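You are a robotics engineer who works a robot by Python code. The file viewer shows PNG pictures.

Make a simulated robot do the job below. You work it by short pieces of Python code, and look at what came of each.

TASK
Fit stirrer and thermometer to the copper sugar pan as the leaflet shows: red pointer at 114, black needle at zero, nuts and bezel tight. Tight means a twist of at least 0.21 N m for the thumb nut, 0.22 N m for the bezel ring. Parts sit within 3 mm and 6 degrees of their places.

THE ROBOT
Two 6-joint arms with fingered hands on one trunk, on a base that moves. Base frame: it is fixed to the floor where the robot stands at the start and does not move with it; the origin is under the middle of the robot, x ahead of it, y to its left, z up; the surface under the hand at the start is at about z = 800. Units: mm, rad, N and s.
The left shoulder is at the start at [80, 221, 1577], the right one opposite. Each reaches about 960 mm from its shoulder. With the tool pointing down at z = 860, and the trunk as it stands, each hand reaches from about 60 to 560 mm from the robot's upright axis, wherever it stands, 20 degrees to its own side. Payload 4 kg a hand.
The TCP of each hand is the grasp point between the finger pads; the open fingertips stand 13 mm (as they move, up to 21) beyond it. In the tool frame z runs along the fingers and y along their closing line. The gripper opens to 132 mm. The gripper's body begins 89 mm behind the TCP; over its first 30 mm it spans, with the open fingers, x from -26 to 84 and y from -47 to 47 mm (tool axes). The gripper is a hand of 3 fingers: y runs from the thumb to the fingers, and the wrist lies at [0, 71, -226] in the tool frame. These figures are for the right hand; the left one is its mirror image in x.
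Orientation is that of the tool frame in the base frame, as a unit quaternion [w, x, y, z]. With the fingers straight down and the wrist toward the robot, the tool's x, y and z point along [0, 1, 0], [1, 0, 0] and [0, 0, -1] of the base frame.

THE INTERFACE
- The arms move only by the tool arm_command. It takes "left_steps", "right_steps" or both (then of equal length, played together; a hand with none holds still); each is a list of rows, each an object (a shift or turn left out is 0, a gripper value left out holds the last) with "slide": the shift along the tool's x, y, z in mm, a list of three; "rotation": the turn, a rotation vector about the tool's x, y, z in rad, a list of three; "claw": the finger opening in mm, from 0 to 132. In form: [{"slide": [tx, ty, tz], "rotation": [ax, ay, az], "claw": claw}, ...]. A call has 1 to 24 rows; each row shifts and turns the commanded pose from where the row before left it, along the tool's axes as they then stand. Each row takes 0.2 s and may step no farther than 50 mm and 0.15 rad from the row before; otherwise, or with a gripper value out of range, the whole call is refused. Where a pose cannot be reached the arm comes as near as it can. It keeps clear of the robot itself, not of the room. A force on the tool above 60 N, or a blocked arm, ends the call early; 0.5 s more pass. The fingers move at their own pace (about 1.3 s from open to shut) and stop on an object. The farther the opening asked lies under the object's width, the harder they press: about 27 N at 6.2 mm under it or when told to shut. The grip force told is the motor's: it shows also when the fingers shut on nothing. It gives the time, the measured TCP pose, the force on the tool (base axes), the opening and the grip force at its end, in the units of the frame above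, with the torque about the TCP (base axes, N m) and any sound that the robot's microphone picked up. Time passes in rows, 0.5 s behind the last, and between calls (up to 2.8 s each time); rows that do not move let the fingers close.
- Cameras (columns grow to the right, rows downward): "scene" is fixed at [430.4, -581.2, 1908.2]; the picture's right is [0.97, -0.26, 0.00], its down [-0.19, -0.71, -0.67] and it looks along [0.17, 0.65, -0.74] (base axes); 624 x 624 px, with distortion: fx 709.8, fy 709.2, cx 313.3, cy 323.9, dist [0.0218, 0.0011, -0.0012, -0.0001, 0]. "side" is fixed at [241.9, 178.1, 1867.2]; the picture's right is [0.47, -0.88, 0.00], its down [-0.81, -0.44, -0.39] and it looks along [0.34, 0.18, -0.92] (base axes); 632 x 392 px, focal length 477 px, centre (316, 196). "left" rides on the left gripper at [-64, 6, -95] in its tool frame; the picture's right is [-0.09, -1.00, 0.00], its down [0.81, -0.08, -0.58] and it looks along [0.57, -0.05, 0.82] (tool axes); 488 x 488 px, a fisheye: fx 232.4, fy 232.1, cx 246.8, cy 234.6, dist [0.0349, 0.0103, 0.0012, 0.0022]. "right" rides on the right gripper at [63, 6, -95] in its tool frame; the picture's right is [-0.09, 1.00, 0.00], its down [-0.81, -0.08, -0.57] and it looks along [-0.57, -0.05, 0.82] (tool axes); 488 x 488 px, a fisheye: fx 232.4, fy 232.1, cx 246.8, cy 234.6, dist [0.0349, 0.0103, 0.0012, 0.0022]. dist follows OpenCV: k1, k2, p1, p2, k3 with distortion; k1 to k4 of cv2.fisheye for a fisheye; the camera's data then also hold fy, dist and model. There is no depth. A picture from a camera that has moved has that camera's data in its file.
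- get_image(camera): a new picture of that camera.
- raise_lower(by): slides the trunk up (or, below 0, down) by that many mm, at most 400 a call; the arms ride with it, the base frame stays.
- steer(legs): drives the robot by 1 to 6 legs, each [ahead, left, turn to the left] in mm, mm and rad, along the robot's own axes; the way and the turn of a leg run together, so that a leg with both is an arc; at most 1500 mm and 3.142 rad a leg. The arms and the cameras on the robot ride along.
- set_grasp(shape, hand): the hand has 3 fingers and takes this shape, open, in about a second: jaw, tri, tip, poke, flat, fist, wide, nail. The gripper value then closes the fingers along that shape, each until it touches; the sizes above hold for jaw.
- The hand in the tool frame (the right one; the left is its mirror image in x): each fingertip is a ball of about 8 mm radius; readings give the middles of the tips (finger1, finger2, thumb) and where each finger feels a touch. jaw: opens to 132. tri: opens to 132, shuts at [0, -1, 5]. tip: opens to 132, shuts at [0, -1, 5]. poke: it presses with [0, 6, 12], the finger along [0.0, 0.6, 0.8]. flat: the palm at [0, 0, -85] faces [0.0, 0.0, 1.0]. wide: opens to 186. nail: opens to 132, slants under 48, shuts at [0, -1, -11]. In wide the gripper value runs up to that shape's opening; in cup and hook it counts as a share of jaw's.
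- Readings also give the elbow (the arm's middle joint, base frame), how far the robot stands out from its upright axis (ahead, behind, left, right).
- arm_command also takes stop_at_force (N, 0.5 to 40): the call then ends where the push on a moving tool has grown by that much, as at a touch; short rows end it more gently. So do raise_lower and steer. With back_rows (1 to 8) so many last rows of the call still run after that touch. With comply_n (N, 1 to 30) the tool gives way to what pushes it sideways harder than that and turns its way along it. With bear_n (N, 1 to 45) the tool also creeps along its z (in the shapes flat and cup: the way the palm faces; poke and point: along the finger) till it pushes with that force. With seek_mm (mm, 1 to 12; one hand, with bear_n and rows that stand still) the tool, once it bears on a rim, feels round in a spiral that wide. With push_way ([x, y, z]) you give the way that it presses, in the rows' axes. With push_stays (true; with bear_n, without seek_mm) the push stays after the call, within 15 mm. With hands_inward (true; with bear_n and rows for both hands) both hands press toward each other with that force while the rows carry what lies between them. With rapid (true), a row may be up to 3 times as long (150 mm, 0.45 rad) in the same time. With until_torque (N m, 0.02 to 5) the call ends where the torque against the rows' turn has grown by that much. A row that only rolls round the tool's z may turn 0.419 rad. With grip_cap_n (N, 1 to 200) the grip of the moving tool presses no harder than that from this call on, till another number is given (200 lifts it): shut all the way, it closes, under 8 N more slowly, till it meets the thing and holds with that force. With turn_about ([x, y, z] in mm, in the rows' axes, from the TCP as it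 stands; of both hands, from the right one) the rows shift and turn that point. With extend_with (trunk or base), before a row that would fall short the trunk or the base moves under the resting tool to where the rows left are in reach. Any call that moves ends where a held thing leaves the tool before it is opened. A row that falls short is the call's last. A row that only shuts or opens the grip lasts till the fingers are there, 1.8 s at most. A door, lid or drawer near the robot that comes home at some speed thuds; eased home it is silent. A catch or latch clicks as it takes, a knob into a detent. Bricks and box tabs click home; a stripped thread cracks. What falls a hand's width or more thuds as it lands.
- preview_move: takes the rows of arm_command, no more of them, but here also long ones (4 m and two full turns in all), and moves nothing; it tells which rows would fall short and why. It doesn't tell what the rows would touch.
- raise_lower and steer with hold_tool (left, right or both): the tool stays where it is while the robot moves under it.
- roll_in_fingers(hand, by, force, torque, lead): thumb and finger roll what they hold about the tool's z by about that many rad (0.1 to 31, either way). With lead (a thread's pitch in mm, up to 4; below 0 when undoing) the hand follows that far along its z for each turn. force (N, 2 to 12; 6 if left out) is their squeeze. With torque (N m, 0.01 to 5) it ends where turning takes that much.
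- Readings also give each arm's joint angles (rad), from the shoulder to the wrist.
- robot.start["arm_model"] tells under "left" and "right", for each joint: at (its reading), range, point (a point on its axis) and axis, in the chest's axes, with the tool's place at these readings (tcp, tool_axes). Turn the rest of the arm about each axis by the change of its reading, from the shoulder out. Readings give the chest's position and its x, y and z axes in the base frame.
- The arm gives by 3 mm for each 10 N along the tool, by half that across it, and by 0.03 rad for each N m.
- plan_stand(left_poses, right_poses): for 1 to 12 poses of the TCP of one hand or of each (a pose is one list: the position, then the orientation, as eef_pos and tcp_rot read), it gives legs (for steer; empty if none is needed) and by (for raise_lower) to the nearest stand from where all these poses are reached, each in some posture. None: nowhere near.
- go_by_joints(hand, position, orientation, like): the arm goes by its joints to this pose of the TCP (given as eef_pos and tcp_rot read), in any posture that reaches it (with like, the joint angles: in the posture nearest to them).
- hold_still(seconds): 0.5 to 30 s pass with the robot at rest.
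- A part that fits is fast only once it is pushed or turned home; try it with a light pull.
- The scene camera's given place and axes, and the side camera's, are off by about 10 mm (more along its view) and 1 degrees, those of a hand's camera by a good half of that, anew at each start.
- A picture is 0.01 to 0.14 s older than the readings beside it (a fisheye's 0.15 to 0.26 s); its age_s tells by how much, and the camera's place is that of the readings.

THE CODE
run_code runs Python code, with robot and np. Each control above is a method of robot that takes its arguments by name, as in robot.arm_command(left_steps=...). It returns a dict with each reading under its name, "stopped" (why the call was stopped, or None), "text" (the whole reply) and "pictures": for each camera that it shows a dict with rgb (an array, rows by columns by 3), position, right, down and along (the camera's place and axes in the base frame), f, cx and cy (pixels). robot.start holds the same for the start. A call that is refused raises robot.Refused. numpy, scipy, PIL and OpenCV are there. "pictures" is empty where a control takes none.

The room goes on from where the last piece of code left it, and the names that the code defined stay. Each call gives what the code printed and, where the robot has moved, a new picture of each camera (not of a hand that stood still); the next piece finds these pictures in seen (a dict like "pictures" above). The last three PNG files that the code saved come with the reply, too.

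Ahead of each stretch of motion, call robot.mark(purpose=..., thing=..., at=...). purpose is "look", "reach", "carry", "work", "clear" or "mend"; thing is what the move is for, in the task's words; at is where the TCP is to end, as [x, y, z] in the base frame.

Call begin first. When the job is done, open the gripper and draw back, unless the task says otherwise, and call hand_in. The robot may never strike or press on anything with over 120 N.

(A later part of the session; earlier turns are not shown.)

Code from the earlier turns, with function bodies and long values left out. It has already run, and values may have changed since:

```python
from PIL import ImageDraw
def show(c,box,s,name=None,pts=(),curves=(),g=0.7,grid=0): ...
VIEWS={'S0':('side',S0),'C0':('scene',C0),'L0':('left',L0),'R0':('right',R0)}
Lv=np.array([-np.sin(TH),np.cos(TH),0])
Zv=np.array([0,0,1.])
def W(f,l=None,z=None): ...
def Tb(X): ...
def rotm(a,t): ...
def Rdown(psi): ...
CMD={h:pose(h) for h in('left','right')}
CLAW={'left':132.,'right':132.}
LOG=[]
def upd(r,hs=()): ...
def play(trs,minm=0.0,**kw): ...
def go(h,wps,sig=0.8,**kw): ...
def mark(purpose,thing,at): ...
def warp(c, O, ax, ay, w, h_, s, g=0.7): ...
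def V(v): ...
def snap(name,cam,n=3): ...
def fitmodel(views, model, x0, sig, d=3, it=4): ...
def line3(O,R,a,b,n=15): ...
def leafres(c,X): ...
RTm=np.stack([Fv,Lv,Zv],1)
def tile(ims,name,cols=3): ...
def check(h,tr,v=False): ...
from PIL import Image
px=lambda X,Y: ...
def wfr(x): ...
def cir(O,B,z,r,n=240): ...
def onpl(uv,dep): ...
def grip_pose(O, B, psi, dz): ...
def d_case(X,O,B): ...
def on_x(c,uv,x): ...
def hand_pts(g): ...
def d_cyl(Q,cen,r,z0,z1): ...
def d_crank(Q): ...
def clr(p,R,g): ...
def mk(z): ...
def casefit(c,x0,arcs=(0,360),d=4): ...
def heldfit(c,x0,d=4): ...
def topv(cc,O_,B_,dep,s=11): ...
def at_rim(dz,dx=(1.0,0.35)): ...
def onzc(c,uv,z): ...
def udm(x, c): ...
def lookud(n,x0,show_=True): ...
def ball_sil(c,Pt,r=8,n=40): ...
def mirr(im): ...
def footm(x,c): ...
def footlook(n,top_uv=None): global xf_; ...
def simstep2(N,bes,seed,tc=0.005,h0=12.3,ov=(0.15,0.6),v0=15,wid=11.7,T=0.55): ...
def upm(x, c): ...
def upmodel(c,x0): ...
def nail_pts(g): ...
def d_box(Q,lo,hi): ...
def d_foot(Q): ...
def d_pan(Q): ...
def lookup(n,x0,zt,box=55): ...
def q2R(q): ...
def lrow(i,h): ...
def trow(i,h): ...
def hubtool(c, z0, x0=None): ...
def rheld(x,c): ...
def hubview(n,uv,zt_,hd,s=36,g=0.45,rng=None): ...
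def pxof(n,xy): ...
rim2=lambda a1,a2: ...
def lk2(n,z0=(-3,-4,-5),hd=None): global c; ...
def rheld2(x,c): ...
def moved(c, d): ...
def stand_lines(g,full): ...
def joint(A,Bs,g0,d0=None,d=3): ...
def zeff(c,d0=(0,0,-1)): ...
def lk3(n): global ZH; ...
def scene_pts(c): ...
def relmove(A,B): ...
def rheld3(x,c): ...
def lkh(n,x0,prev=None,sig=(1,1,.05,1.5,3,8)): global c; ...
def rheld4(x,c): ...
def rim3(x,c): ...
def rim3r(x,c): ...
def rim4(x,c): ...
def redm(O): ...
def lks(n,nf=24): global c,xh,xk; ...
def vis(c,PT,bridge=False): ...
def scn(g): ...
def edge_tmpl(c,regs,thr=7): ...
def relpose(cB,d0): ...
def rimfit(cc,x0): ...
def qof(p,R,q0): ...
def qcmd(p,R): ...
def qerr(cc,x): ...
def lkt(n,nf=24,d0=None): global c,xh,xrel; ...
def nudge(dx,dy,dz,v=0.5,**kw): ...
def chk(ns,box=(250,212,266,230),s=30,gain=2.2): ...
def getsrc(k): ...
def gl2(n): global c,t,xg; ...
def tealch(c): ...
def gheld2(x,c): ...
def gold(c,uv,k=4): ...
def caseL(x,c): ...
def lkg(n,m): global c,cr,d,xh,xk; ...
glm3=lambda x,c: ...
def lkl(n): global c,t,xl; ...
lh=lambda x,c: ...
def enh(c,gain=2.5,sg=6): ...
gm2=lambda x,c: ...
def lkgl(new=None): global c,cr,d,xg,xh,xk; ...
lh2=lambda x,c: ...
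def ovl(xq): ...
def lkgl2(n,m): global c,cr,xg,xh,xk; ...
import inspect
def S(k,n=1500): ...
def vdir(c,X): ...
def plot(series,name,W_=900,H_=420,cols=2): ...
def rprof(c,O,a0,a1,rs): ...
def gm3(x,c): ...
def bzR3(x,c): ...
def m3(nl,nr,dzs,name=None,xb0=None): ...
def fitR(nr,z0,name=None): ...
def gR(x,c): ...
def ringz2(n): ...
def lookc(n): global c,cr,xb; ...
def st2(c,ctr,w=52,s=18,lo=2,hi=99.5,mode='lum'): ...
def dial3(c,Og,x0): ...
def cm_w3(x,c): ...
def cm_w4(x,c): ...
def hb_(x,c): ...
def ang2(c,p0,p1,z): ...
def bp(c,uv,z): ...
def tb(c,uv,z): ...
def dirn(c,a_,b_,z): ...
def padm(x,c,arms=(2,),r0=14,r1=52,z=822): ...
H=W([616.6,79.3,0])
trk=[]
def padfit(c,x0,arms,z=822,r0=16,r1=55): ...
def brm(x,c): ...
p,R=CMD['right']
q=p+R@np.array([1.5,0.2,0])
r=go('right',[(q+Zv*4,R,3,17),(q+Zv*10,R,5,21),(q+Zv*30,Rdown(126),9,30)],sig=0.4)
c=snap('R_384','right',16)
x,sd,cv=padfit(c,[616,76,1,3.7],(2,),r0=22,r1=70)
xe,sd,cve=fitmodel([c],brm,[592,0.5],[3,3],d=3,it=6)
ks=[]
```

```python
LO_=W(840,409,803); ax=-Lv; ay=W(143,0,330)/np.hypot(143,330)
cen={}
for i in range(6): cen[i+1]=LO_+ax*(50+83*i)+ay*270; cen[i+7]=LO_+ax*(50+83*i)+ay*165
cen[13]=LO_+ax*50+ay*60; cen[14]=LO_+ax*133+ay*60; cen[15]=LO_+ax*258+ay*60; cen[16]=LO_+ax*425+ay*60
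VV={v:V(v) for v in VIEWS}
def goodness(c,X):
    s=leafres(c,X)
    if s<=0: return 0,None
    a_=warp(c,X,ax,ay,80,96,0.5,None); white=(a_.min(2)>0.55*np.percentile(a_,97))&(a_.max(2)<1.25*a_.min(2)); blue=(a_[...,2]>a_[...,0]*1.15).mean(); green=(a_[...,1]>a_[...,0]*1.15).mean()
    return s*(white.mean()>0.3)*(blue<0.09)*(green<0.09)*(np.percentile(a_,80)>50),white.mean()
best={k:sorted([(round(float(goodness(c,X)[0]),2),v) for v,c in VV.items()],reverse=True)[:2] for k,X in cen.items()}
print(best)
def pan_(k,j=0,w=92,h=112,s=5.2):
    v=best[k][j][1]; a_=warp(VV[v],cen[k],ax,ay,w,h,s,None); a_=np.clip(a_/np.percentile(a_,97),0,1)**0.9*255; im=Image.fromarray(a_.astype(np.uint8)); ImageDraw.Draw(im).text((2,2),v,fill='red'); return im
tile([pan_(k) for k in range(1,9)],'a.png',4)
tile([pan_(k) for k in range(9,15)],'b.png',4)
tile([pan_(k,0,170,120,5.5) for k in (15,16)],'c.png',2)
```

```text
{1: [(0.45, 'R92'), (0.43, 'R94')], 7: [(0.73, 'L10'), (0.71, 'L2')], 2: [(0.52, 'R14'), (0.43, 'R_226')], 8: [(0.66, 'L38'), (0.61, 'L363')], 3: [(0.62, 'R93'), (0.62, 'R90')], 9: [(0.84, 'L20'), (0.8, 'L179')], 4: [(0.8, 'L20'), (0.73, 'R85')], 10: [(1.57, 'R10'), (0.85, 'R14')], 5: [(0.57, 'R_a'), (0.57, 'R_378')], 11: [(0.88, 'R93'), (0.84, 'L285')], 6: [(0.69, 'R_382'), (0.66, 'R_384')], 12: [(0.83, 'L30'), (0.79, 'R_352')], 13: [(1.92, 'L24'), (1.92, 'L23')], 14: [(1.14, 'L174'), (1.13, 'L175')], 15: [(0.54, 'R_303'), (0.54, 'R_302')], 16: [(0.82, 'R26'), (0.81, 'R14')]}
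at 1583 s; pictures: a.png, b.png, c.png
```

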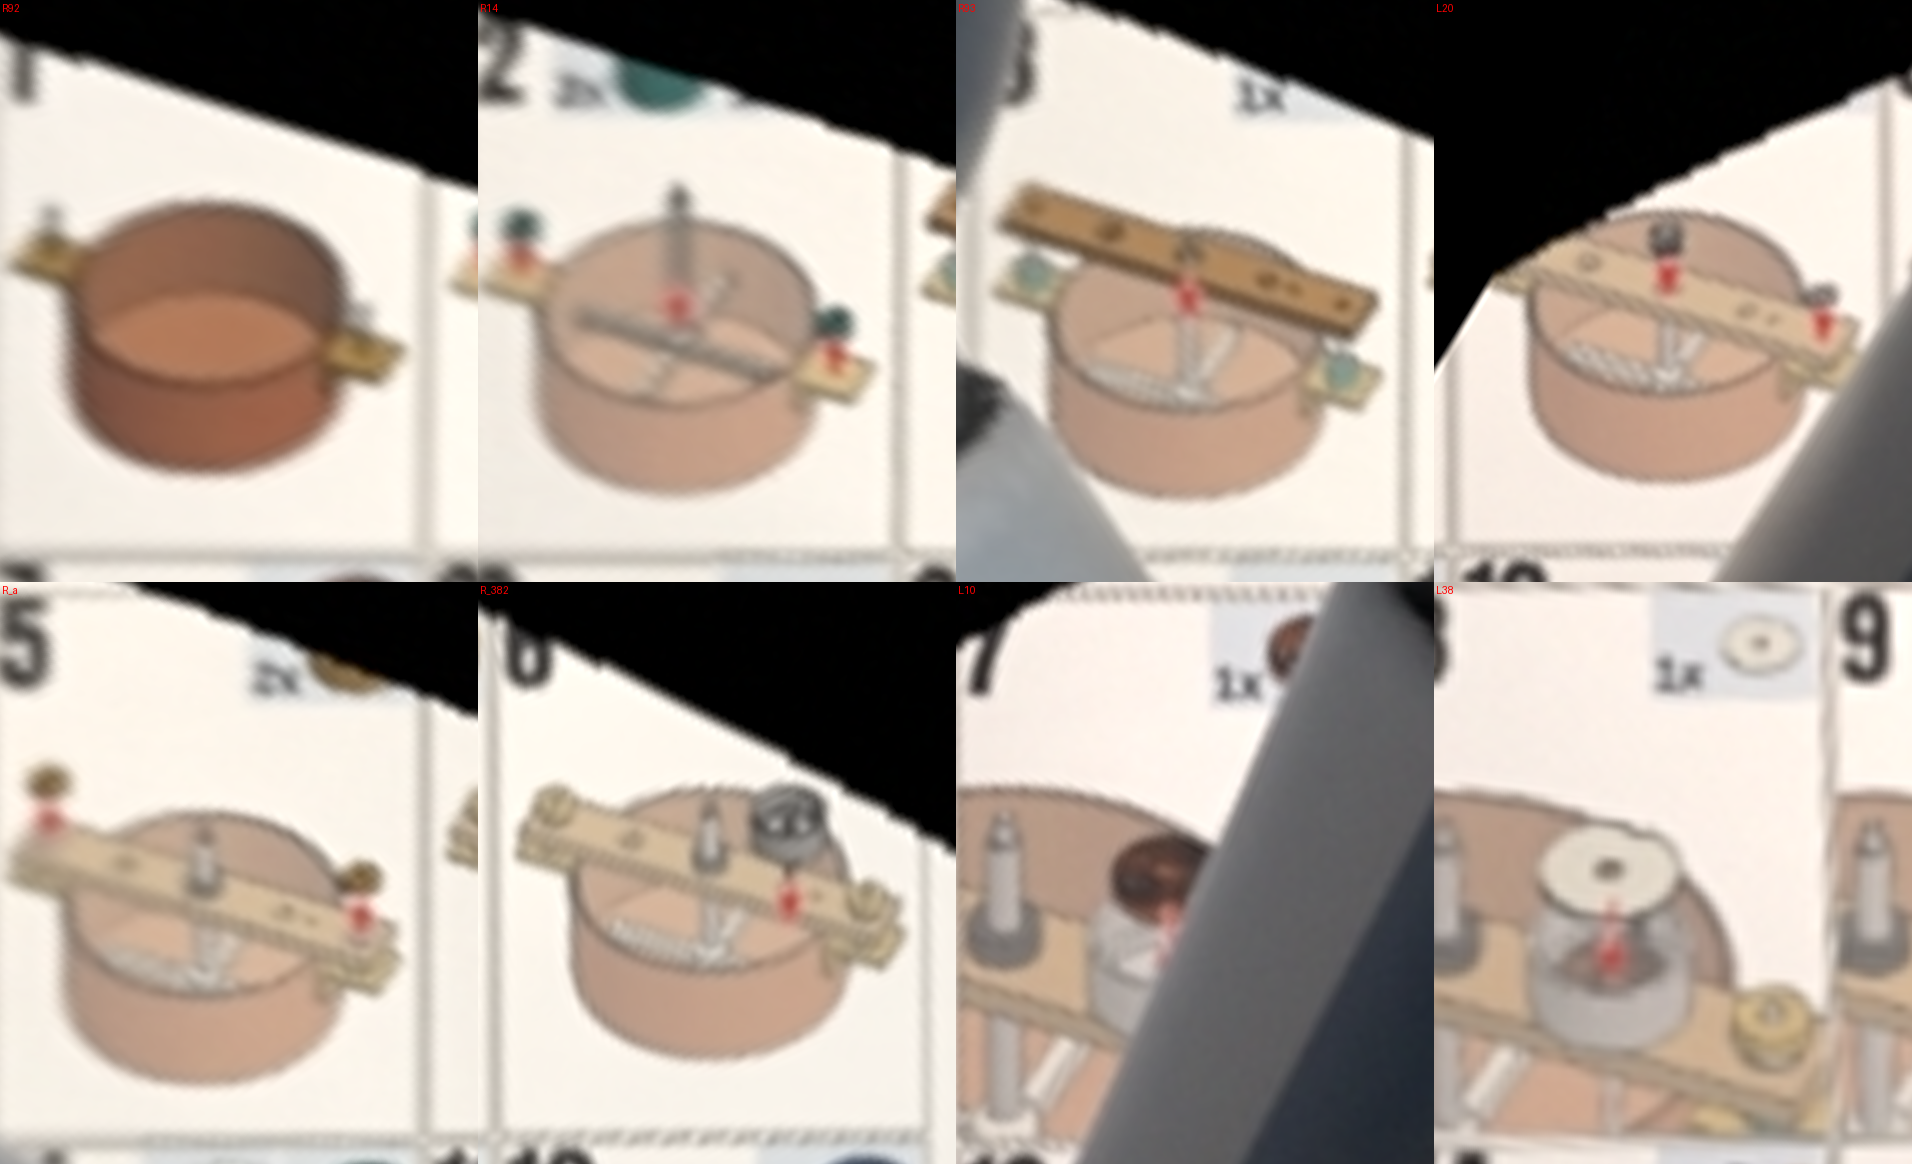

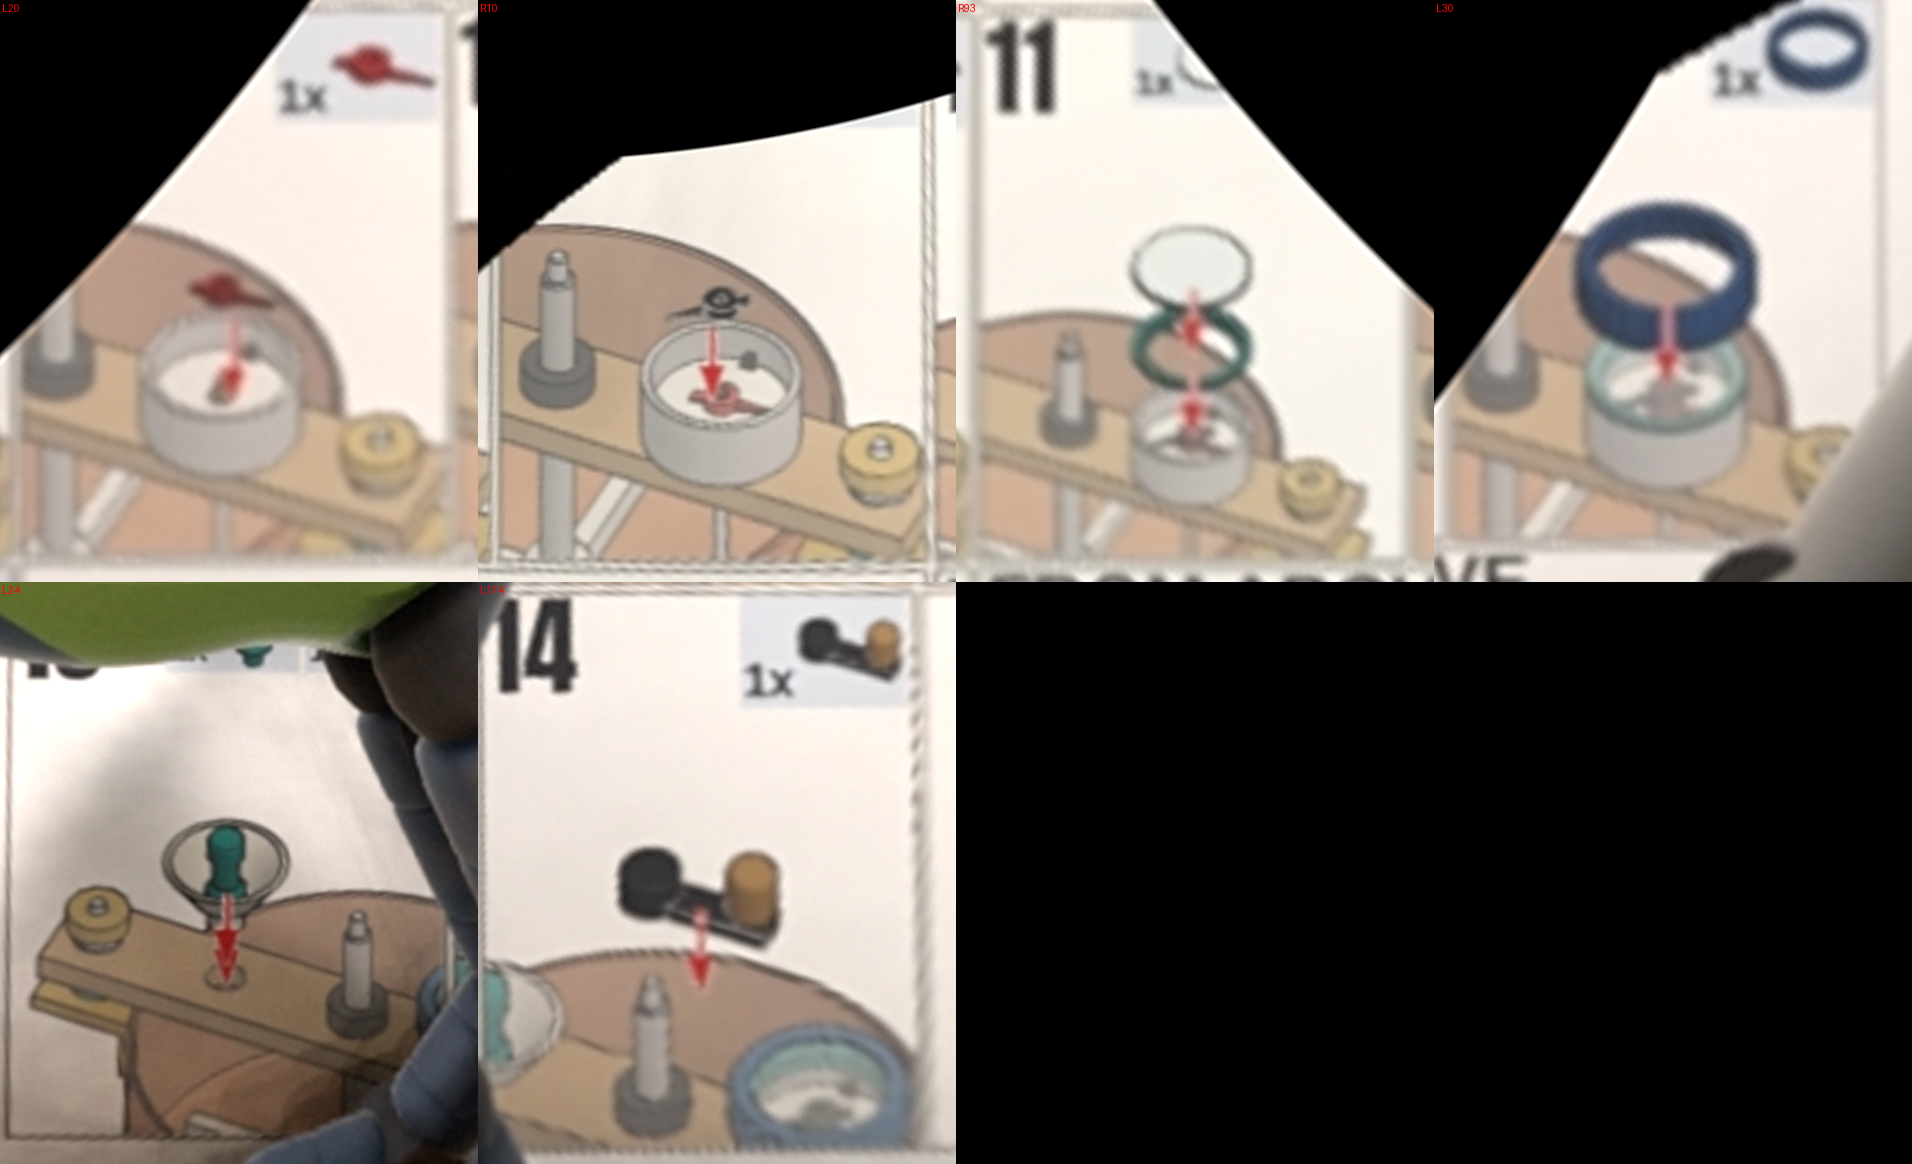

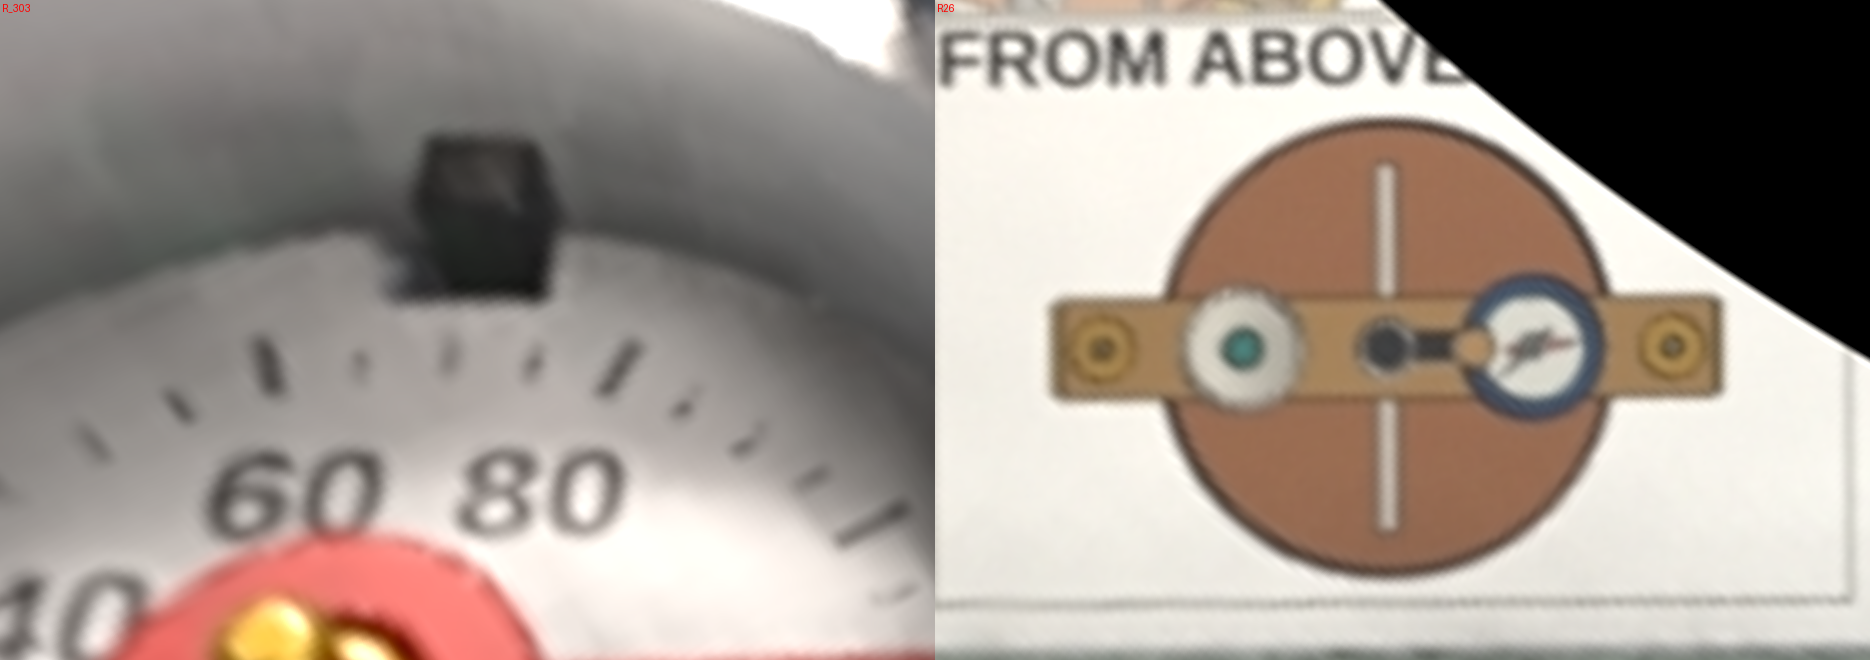

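```python
import re
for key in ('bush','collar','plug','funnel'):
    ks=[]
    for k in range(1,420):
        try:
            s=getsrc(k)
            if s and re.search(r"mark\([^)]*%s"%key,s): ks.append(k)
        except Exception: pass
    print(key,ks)
print(type(LOG),len(LOG)); print(str(LOG[-1])[:600]); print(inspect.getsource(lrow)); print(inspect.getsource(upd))
```

```text
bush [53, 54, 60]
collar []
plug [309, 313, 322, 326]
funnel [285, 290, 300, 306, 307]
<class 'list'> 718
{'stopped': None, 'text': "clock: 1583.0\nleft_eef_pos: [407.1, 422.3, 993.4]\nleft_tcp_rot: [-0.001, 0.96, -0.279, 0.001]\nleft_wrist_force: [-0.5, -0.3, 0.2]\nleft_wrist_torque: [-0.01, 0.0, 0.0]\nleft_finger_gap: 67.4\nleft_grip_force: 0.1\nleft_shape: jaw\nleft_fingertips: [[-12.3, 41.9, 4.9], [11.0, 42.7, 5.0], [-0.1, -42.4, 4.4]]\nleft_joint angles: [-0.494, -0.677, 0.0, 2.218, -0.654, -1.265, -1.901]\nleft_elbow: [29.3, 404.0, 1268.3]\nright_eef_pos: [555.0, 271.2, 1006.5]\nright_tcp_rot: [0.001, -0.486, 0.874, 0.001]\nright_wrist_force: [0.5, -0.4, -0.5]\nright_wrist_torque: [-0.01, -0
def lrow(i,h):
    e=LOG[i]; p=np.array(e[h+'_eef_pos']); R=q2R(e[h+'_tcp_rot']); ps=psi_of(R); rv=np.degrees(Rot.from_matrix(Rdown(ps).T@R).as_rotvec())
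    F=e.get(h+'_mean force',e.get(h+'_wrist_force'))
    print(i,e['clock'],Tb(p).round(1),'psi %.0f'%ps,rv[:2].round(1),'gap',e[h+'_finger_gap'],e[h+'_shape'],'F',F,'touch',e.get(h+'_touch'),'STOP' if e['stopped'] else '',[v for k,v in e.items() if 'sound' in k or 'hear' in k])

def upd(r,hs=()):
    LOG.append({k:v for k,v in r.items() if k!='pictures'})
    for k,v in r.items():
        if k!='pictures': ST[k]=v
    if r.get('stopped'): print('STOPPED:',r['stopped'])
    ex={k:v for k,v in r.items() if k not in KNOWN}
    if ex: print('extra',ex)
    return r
at 1583 s; pictures: none, as the robot has not moved
```

```python
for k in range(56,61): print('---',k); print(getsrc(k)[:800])
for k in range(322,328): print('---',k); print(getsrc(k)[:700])
print('sounds:')
for i,e in enumerate(LOG):
    s=[v for k,v in e.items() if 'sound' in k or 'hear' in k]
    if s: print(i,e.get('clock'),s)
print('pushes near bush / funnel')
for i,e in enumerate(LOG):
    for h in ('left','right'):
        if h+'_eef_pos' not in e: continue
        p=Tb(np.array(e[h+'_eef_pos'])); F=e.get(h+'_mean force',e.get(h+'_wrist_force'))
        if abs(p[0]-617)<15 and ((abs(p[1]-79)<15 and p[2]<935) or (abs(p[1]-142)<15 and p[2]<955)) and F[2]>1.8: print(h,end=' '); lrow(i,h)
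```

```text
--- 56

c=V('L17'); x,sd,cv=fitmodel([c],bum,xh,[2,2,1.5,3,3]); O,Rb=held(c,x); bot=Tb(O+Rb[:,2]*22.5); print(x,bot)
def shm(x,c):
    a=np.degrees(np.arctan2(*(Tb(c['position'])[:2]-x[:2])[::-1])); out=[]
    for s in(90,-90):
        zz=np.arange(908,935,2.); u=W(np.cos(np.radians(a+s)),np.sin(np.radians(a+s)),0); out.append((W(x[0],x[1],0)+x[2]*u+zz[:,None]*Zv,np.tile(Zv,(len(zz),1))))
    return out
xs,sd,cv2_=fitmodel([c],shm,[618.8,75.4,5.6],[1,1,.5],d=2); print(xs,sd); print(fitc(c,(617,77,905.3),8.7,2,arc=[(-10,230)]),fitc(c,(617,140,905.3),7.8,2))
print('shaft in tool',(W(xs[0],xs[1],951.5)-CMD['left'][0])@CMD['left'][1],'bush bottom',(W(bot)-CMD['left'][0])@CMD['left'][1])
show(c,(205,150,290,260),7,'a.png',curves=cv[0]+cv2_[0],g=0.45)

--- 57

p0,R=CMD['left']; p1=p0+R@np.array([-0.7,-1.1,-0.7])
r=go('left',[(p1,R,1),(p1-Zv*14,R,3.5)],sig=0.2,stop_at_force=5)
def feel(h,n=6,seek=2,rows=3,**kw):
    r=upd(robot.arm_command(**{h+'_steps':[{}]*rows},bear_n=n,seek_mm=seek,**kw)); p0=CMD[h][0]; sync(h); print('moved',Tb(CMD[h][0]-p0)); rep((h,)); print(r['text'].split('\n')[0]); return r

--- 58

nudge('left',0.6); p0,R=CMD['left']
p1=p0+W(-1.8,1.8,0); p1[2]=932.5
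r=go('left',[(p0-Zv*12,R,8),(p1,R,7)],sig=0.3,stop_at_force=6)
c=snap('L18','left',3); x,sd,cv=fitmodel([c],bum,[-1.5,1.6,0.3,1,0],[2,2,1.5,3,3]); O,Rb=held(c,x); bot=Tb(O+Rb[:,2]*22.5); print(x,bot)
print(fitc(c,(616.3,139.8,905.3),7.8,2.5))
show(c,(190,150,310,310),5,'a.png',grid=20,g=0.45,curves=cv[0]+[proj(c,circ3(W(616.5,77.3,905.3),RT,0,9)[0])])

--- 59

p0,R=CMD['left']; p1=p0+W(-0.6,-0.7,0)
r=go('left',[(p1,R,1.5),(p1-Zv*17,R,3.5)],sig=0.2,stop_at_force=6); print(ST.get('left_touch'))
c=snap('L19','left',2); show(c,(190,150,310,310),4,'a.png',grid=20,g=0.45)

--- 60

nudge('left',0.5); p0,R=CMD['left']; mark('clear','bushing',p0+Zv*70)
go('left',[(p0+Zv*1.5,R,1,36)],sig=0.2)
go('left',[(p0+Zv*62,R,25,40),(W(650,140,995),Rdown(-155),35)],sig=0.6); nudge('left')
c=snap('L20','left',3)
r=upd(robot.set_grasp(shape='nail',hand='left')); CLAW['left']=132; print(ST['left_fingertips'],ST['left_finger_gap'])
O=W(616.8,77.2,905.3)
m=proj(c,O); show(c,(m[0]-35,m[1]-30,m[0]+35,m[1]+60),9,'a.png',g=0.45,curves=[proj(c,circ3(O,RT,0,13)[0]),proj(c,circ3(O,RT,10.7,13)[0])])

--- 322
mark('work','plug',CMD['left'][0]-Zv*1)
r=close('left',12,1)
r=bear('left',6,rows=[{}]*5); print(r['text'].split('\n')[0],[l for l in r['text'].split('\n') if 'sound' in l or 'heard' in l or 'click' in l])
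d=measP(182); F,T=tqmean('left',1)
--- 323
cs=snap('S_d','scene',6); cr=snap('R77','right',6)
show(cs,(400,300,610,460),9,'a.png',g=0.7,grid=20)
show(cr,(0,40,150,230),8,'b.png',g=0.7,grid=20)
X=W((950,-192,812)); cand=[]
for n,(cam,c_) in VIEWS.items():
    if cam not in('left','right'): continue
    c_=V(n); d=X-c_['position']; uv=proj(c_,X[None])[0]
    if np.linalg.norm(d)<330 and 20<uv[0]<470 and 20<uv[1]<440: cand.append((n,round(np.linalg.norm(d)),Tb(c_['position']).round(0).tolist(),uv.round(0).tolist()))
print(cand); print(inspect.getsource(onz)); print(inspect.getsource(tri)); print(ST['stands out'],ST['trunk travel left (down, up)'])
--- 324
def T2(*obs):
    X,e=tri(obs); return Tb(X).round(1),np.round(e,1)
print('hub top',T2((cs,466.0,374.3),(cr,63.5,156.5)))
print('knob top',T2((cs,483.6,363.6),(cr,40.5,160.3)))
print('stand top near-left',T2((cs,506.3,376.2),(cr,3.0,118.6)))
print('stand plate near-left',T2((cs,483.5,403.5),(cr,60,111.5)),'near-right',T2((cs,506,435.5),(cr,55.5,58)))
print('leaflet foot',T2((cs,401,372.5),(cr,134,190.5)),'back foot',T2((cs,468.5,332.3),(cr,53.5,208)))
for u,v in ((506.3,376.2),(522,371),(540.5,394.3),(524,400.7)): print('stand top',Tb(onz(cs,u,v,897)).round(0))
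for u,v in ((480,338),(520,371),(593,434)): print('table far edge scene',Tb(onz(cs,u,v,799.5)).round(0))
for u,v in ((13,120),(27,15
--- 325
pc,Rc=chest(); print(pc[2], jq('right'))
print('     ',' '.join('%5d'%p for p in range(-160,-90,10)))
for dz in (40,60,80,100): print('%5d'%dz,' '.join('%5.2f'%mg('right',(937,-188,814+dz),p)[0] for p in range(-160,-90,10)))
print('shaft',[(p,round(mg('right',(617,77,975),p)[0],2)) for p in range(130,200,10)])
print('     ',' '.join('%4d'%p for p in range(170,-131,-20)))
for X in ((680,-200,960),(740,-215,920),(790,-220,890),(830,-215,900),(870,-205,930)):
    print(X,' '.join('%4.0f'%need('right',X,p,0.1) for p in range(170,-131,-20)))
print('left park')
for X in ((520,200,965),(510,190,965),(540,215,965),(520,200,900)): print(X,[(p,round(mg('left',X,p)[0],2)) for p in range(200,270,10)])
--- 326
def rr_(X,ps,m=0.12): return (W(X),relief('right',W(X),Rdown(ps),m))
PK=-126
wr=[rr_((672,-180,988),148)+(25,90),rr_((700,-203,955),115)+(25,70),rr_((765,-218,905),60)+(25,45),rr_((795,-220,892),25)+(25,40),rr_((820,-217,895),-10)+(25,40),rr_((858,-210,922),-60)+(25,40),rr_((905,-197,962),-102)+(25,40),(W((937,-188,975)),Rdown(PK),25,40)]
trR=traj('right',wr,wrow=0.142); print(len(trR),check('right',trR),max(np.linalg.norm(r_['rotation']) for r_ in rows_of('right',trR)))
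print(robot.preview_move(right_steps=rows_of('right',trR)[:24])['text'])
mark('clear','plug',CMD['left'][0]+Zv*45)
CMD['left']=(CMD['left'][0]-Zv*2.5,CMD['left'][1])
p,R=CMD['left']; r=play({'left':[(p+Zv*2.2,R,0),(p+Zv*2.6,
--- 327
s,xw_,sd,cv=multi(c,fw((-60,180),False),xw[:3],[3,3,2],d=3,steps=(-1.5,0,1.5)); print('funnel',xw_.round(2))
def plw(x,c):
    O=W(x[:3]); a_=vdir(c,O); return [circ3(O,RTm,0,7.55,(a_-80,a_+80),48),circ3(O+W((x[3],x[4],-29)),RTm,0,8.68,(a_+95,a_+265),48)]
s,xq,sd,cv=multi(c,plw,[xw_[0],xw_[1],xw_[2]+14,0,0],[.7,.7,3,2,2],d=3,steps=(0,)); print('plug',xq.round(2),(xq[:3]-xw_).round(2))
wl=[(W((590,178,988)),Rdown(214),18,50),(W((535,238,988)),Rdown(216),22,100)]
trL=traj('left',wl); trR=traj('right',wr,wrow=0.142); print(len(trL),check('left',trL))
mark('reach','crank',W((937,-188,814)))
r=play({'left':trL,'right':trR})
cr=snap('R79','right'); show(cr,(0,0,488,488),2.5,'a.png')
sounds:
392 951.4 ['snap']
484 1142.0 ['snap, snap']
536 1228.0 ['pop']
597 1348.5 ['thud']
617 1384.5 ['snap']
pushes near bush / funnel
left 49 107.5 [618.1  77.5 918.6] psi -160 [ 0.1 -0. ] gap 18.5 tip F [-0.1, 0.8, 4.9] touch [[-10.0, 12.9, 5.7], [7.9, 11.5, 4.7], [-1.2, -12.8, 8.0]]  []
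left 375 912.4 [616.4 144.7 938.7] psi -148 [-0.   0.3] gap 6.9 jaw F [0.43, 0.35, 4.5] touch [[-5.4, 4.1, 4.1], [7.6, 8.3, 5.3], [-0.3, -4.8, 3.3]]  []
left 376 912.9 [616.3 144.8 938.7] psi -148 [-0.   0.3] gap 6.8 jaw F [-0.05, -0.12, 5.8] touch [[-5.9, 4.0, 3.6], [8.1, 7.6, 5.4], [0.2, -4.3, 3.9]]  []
at 1583 s; pictures: none, as the robot has not moved
```

```python
for rng,h in ((range(386,395),'right'),(range(479,487),None),(range(612,620),None)):
    for i in rng:
        for hh in ((h,) if h else ('left','right')):
            p=Tb(np.array(LOG[i][hh+'_eef_pos']))
            if abs(p[0]-617)<30 and -20<p[1]<110 and p[2]<985: print(hh,end=' '); lrow(i,hh)
    print()
for i in range(345,379): 
    lrow(i,'left')
```

```text
right 388 944.6 [617.4  82.7 977.7] psi 154 [0.1 0.1] gap 13.1 jaw F [0.6, 0.7, 0.9] touch [[8.2, 11.3, 2.9], [-7.4, 8.7, 3.1], [0.4, -8.2, 2.8]]  []
right 389 945.7 [618.5  81.  977.2] psi 154 [0.1 0.1] gap 13.3 jaw F [0.0, 0.5, -1.0] touch [[8.3, 10.4, 2.4], [-8.4, 8.5, 2.7], [0.0, -8.0, 2.4]] STOP []
right 390 946.5 [618.   78.1 978.1] psi 154 [0.1 0.1] gap 13.2 jaw F [0.3, 0.8, 0.3] touch [[8.7, 10.9, 3.2], [-7.7, 8.8, 2.8], [-0.2, -7.6, 1.9]]  []
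right 391 947.8 [620.3  77.6 977.6] psi 154 [0.1 0.1] gap 12.0 jaw F [-0.4, 0.6, 0.7] touch [[7.8, 11.2, 2.7], [-8.2, 9.3, 3.8], [0.2, -8.0, 2.0]] STOP []
right 392 951.4 [619.9  78.4 964.7] psi 154 [-0.6  0. ] gap 12.7 jaw F [-0.16, -0.09, 3.82] touch [[7.8, 10.4, 3.6], [-7.9, 8.0, 2.5], [-0.1, -7.0, 2.6]] STOP ['snap']
right 393 952.7 [619.7  79.  964.6] psi 154 [-0.4 -0.1] gap 28.0 jaw F [0.08, -0.94, 1.4] touch None  []


right 612 1377.4 [622.9  20.  930.3] psi 134 [-1.5 -4.1] gap 0.0 nail F [-0.23, -0.09, 0.05] touch [[9.6, 4.1, -2.7], None, [4.6, -6.0, -1.9]]  []
right 613 1378.7 [623.6  20.6 927.8] psi 134 [-1.5 -4.1] gap 0.0 nail F [0.41, 0.34, -0.02] touch [[9.3, 4.7, -3.7], None, [5.0, -6.4, -2.1]]  []
right 614 1380.0 [623.1  19.9 927.7] psi 134 [-1.5 -4.1] gap 0.0 nail F [-0.12, -0.15, -0.37] touch [[10.0, 3.3, -2.7], None, [5.3, -5.5, -2.4]]  []
right 615 1381.3 [623.3  22.  924.5] psi 134 [-1.5 -4.1] gap 0.0 nail F [-0.75, -1.31, 3.19] touch [[10.4, 8.2, -4.5], None, [4.9, -5.9, -2.2]]  []
right 616 1383.0 [623.8  21.6 926.8] psi 135 [-4.6 -5.8] gap 0.0 nail F [-0.34, 0.23, 1.07] touch [[10.3, 3.9, -3.6], None, [4.8, -6.5, -2.6]]  []
right 617 1384.5 [624.4  20.4 925.6] psi 135 [-4.6 -5.8] gap 0.0 nail F [-0.05, 1.28, 1.88] touch [[10.6, 5.7, -3.3], None, [4.4, -6.0, -2.3]]  ['snap']
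right 618 1385.7 [624.4  20.5 925.9] psi 135 [-4.6 -5.8] gap 7.1 nail F [0.5, -0.4, 0.0] touch [[13.1, 22.9, -5.2], None, None]  []
right 619 1387.6 [627.9  12.8 959.7] psi 160 [-0.   0.3] gap 33.7 nail F [0.3, -0.6, 0.4] touch None  []

345 863.0 [619.5  16.  936.4] psi 150 [-0.2  0.2] gap 66.7 jaw F [0.14, -0.53, 1.47] touch None  []
346 866.9 [679.  213.5 985.6] psi -147 [ 0.  -0.3] gap 67.1 jaw F [-0.9, 0.4, -0.5] touch None  []
347 869.9 [778.7 516.3 881. ] psi -118 [-0.1  0. ] gap 67.1 jaw F [-0.6, -0.2, -1.0] touch None  []
348 871.9 [774.9 519.5 854.4] psi -118 [-0.1  0. ] gap 62.3 jaw F [0.0, 0.6, -0.5] touch None  []
349 872.4 [776.7 520.  853.1] psi -118 [-0.1  0. ] gap 62.3 jaw F [0.5, -0.6, -1.1] touch None  []
350 873.7 [776.6 519.8 853.1] psi -118 [-0.1  0. ] gap 48.2 jaw F [0.04, 0.02, 0.28] touch [[-8.3, 26.7, 3.5], [7.8, 26.3, 3.4], [-0.5, -24.9, 3.0]]  []
351 875.7 [776.6 520.1 883.2] psi -118 [-0.1  0. ] gap 48.1 jaw F [-0.1, -0.2, 0.3] touch [[-8.2, 26.9, 4.5], [8.8, 26.6, 3.6], [0.0, -24.8, 2.6]]  []
352 880.4 [617.1 139.  974.4] psi -155 [0.  0.1] gap 48.0 jaw F [0.4, -0.1, 0.8] touch [[-8.0, 27.8, 3.9], [9.0, 25.8, 3.8], [0.0, -25.2, 2.6]]  []
353 881.9 [613.9 142.4 947.3] psi -155 [0.  0.1] gap 48.0 jaw F [0.5, -0.1, 0.2] touch [[-8.0, 27.2, 3.5], [8.7, 26.0, 4.1], [0.4, -24.4, 2.9]]  []
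354 882.6 [614.6 144.8 944.9] psi -155 [0.1 0.2] gap 48.0 jaw F [0.1, -0.3, -0.7] touch [[-7.8, 27.3, 4.2], [9.6, 26.0, 4.5], [-0.1, -24.8, 3.3]]  []
355 884.2 [615.3 145.3 941.2] psi -155 [0.1 0.2] gap 45.6 jaw F [0.2, 0.8, 0.4] touch [[-7.6, 24.3, 1.1], [8.5, 24.3, 2.1], [0.7, -24.0, 1.3]] STOP []
356 885.4 [619.4 143.8 942.9] psi -155 [0.1 0.2] gap 44.5 jaw F [-0.9, -0.1, 0.1] touch [[-7.3, 25.4, 1.5], [8.4, 24.2, 2.0], [0.4, -23.7, 1.1]]  []
357 886.2 [618.3 142.9 942.3] psi -155 [0.1 0.2] gap 44.8 jaw F [0.2, 0.4, 0.7] touch [[-8.5, 24.4, 2.3], [9.0, 24.5, 2.0], [0.1, -23.8, 1.8]]  []
358 887.2 [619.2 145.1 939.2] psi -155 [0.1 0.2] gap 44.4 jaw F [-0.8, -0.2, -0.4] touch [[-7.8, 24.7, 1.9], [9.0, 24.3, 2.6], [-0.7, -23.6, 2.0]]  []
359 888.2 [620.2 141.4 940.8] psi -155 [0.1 0.2] gap 44.4 jaw F [0.5, 0.1, -0.2] touch [[-7.6, 24.6, 1.7], [9.2, 24.1, 2.1], [0.0, -24.0, 2.8]]  []
360 889.1 [620.7 143.5 938.4] psi -155 [0.1 0.2] gap 44.4 jaw F [0.5, 0.5, 0.1] touch [[-8.2, 25.5, 1.9], [8.9, 23.7, 1.9], [-0.4, -23.9, 3.0]]  []
361 890.6 [619.6 142.3 931.9] psi -155 [0.1 0.2] gap 43.1 jaw F [-0.5, -0.9, 0.3] touch [None, [7.7, 24.5, 2.2], [-0.1, -25.3, -1.2]]  []
362 892.1 [618.  143.2 932. ] psi -155 [0.1 0.2] gap 61.2 jaw F [-0.6, -0.4, -0.9] touch None  []
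363 895.8 [778.7 312.1 882.1] psi -132 [0.2 0.2] gap 29.4 jaw F [-0.2, -0.7, 0.6] touch None  []
364 897.6 [776.3 318.8 857.9] psi -132 [-2.9  0.2] gap 23.3 jaw F [0.4, -0.7, -0.2] touch None  []
365 898.4 [775.4 318.4 859.6] psi -132 [-2.9  0.2] gap 23.3 jaw F [0.2, 0.1, -0.3] touch None  []
366 899.9 [774.9 318.2 859.4] psi -132 [-2.9  0.2] gap 7.1 jaw F [-0.11, -0.01, 0.0] touch [[-5.2, 4.9, 5.5], [8.0, 6.6, 6.3], [1.2, -6.1, 4.0]]  []
367 901.7 [777.7 319.7 884.2] psi -132 [-2.9  0.2] gap 6.3 jaw F [-0.8, -0.1, -0.8] touch [[-4.8, 5.7, 5.1], [8.0, 7.1, 6.6], [1.2, -6.1, 3.8]]  []
368 905.4 [616.2 144.2 972.8] psi -148 [-0.3 -0. ] gap 6.2 jaw F [0.1, -0.3, 0.1] touch [[-4.9, 4.6, 5.0], [8.4, 7.6, 6.0], [0.6, -6.2, 4.8]]  []
369 906.9 [618.1 144.2 951. ] psi -148 [-0.2  0.1] gap 6.2 jaw F [-0.2, 0.4, -0.4] touch [[-5.1, 5.3, 4.6], [8.5, 7.0, 5.5], [0.7, -6.0, 4.7]]  []
370 907.5 [615.5 146.6 948.6] psi -148 [-0.2  0.1] gap 6.2 jaw F [-0.2, 0.2, 0.6] touch [[-4.7, 4.9, 5.0], [7.6, 7.6, 5.9], [1.8, -6.5, 4.3]]  []
371 908.4 [614.9 145.9 946.6] psi -148 [-0.3 -0. ] gap 6.2 jaw F [0.3, -0.4, -0.1] touch [[-4.8, 4.7, 5.2], [8.4, 7.2, 6.6], [0.8, -6.5, 3.9]]  []
372 910.2 [615.6 145.5 939.9] psi -148 [-0.2  0.1] gap 7.2 jaw F [0.8, 0.2, 0.5] touch [[-5.2, 4.9, 3.7], [7.8, 6.1, 6.1], [-0.1, -5.8, 3.8]] STOP []
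373 910.8 [616.  145.4 939.7] psi -148 [-0.2  0.1] gap 7.2 jaw F [0.13, 0.12, 0.41] touch [[-4.7, 4.7, 5.0], [8.4, 7.3, 6.1], [-0.2, -6.6, 4.3]]  []
374 911.2 [616.2 145.5 939.7] psi -148 [-0.2  0.1] gap 6.7 jaw F [0.11, -0.24, 0.84] touch [[-4.8, 3.4, 4.0], [8.0, 7.3, 5.0], [-0.4, -6.1, 4.7]]  []
375 912.4 [616.4 144.7 938.7] psi -148 [-0.   0.3] gap 6.9 jaw F [0.43, 0.35, 4.5] touch [[-5.4, 4.1, 4.1], [7.6, 8.3, 5.3], [-0.3, -4.8, 3.3]]  []
376 912.9 [616.3 144.8 938.7] psi -148 [-0.   0.3] gap 6.8 jaw F [-0.05, -0.12, 5.8] touch [[-5.9, 4.0, 3.6], [8.1, 7.6, 5.4], [0.2, -4.3, 3.9]]  []
377 914.6 [614.7 145.2 939.1] psi -148 [-0.2  0.2] gap 26.3 jaw F [0.0, -1.0, 0.3] touch None  []
378 916.0 [614.4 143.8 969.2] psi -148 [-0.2  0.2] gap 27.4 jaw F [-0.1, 0.4, 0.5] touch None  []
at 1583 s; pictures: none, as the robot has not moved
```

```python
names=[n for n in ['L%d'%i for i in range(157,184)] if n in VIEWS]
print([(n,Tb(V(n)['tool'][0]).round(0).tolist()) for n in names])
sel=['L160','L164','L170','L173','L176','L178','L180','L182','L183']
tile([show(V(n),(170,130,330,290),4,g=0.6) for n in sel if n in VIEWS],'a.png',3)
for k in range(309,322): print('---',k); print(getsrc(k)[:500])
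```

```text
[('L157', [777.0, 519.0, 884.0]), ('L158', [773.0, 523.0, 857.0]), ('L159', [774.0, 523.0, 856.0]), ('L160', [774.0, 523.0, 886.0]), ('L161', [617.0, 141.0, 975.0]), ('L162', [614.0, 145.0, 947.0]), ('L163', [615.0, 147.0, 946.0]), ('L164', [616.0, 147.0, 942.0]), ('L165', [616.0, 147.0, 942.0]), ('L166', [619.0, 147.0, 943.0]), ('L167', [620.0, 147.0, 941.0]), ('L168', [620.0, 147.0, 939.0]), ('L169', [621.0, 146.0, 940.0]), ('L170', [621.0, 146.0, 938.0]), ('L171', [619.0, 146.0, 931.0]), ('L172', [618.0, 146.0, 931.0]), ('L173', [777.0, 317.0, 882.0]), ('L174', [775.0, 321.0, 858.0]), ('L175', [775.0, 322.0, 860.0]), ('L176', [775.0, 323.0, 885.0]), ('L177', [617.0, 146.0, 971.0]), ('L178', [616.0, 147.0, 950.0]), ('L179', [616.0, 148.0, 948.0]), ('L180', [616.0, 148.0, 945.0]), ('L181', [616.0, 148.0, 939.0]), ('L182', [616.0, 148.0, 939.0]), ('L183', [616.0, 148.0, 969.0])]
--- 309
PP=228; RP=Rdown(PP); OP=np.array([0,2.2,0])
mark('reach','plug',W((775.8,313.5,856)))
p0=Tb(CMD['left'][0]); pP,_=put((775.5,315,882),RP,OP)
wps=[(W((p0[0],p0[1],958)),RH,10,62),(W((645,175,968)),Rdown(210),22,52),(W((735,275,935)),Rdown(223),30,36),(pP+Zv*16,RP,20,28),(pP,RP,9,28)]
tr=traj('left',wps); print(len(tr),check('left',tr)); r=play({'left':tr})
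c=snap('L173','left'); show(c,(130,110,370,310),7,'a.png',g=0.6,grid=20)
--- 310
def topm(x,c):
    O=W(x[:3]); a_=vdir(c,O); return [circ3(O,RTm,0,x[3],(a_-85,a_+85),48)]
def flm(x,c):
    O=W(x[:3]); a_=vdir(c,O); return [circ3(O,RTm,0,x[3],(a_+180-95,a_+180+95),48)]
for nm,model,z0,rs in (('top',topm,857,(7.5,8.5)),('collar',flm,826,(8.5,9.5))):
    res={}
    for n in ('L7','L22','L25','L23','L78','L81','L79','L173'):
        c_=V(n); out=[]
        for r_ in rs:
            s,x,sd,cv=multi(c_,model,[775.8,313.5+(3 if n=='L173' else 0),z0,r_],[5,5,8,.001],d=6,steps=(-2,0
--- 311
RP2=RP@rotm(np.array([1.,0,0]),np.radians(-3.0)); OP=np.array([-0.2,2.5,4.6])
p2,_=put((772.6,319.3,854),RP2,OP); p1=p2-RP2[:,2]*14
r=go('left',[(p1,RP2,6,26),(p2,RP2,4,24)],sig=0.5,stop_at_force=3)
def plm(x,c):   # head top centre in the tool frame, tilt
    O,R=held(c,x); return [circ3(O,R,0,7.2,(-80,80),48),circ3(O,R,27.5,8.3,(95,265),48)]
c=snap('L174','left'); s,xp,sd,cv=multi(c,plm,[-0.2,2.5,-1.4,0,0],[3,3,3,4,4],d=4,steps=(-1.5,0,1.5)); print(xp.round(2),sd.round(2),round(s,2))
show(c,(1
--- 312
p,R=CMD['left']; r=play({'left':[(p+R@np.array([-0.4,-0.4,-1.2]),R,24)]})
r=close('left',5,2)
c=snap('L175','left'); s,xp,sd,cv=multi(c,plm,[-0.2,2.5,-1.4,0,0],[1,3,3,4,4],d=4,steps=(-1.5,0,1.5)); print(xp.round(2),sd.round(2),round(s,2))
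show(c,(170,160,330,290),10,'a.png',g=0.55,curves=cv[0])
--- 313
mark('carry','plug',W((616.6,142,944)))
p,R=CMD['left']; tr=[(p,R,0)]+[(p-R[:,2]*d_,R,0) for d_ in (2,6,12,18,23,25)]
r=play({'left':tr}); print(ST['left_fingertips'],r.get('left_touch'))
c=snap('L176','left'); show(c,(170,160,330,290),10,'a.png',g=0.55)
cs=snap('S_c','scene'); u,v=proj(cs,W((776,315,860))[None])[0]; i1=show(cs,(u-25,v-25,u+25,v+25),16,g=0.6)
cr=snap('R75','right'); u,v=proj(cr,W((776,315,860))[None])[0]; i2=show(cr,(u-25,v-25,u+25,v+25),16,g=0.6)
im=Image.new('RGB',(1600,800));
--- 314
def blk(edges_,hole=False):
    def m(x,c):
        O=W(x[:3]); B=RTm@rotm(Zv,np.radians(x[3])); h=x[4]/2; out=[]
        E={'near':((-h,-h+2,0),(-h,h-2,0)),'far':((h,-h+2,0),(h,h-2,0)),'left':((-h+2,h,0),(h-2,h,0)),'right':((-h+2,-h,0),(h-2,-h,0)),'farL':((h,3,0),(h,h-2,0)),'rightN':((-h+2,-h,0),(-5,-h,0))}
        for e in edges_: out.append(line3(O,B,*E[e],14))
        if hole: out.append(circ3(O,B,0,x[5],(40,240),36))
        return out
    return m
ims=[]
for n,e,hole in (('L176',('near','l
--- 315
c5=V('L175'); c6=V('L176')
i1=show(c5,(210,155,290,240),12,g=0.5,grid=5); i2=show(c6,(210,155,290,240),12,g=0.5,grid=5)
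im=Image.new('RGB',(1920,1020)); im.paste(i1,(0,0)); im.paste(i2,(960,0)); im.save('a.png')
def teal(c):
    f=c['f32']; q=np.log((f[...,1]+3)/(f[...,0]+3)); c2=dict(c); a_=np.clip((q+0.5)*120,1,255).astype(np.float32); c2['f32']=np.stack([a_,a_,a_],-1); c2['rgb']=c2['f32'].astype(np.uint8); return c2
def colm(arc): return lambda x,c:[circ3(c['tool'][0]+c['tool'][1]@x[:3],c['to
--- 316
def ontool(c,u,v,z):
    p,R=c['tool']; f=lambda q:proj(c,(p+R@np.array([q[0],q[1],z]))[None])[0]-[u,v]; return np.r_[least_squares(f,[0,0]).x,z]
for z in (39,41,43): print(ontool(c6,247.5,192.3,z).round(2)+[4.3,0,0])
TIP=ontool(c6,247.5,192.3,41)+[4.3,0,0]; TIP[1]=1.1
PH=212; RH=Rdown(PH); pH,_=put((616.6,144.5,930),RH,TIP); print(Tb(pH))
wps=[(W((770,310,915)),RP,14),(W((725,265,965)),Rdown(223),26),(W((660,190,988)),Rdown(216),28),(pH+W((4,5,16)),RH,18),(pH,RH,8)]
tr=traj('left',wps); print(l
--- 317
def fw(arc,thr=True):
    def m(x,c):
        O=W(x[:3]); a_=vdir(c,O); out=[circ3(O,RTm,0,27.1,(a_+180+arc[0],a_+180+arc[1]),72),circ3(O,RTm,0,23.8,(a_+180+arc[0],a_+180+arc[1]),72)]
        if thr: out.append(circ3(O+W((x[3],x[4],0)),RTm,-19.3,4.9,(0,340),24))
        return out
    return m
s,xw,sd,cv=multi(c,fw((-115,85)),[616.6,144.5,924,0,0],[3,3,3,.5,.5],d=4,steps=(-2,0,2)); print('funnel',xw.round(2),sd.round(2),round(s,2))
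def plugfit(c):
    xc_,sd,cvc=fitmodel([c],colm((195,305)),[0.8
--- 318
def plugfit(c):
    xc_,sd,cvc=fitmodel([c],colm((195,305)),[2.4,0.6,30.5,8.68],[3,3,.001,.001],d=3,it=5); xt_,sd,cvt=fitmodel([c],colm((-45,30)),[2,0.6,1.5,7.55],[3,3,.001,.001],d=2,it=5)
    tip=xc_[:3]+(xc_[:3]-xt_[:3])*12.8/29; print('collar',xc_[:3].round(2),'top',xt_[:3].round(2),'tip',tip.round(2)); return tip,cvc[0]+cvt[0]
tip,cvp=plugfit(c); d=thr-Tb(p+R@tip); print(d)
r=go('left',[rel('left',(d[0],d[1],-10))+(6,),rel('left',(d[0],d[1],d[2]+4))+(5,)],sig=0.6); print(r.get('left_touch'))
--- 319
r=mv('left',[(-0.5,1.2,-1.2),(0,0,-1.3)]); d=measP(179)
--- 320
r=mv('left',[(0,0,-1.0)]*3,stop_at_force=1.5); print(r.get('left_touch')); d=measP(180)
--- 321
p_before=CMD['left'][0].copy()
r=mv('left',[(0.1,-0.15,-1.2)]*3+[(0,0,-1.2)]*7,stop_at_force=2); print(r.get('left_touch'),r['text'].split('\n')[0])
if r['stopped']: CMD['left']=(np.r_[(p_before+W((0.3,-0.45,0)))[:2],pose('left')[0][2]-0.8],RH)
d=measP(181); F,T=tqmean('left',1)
at 1583 s; pictures: a.png
```

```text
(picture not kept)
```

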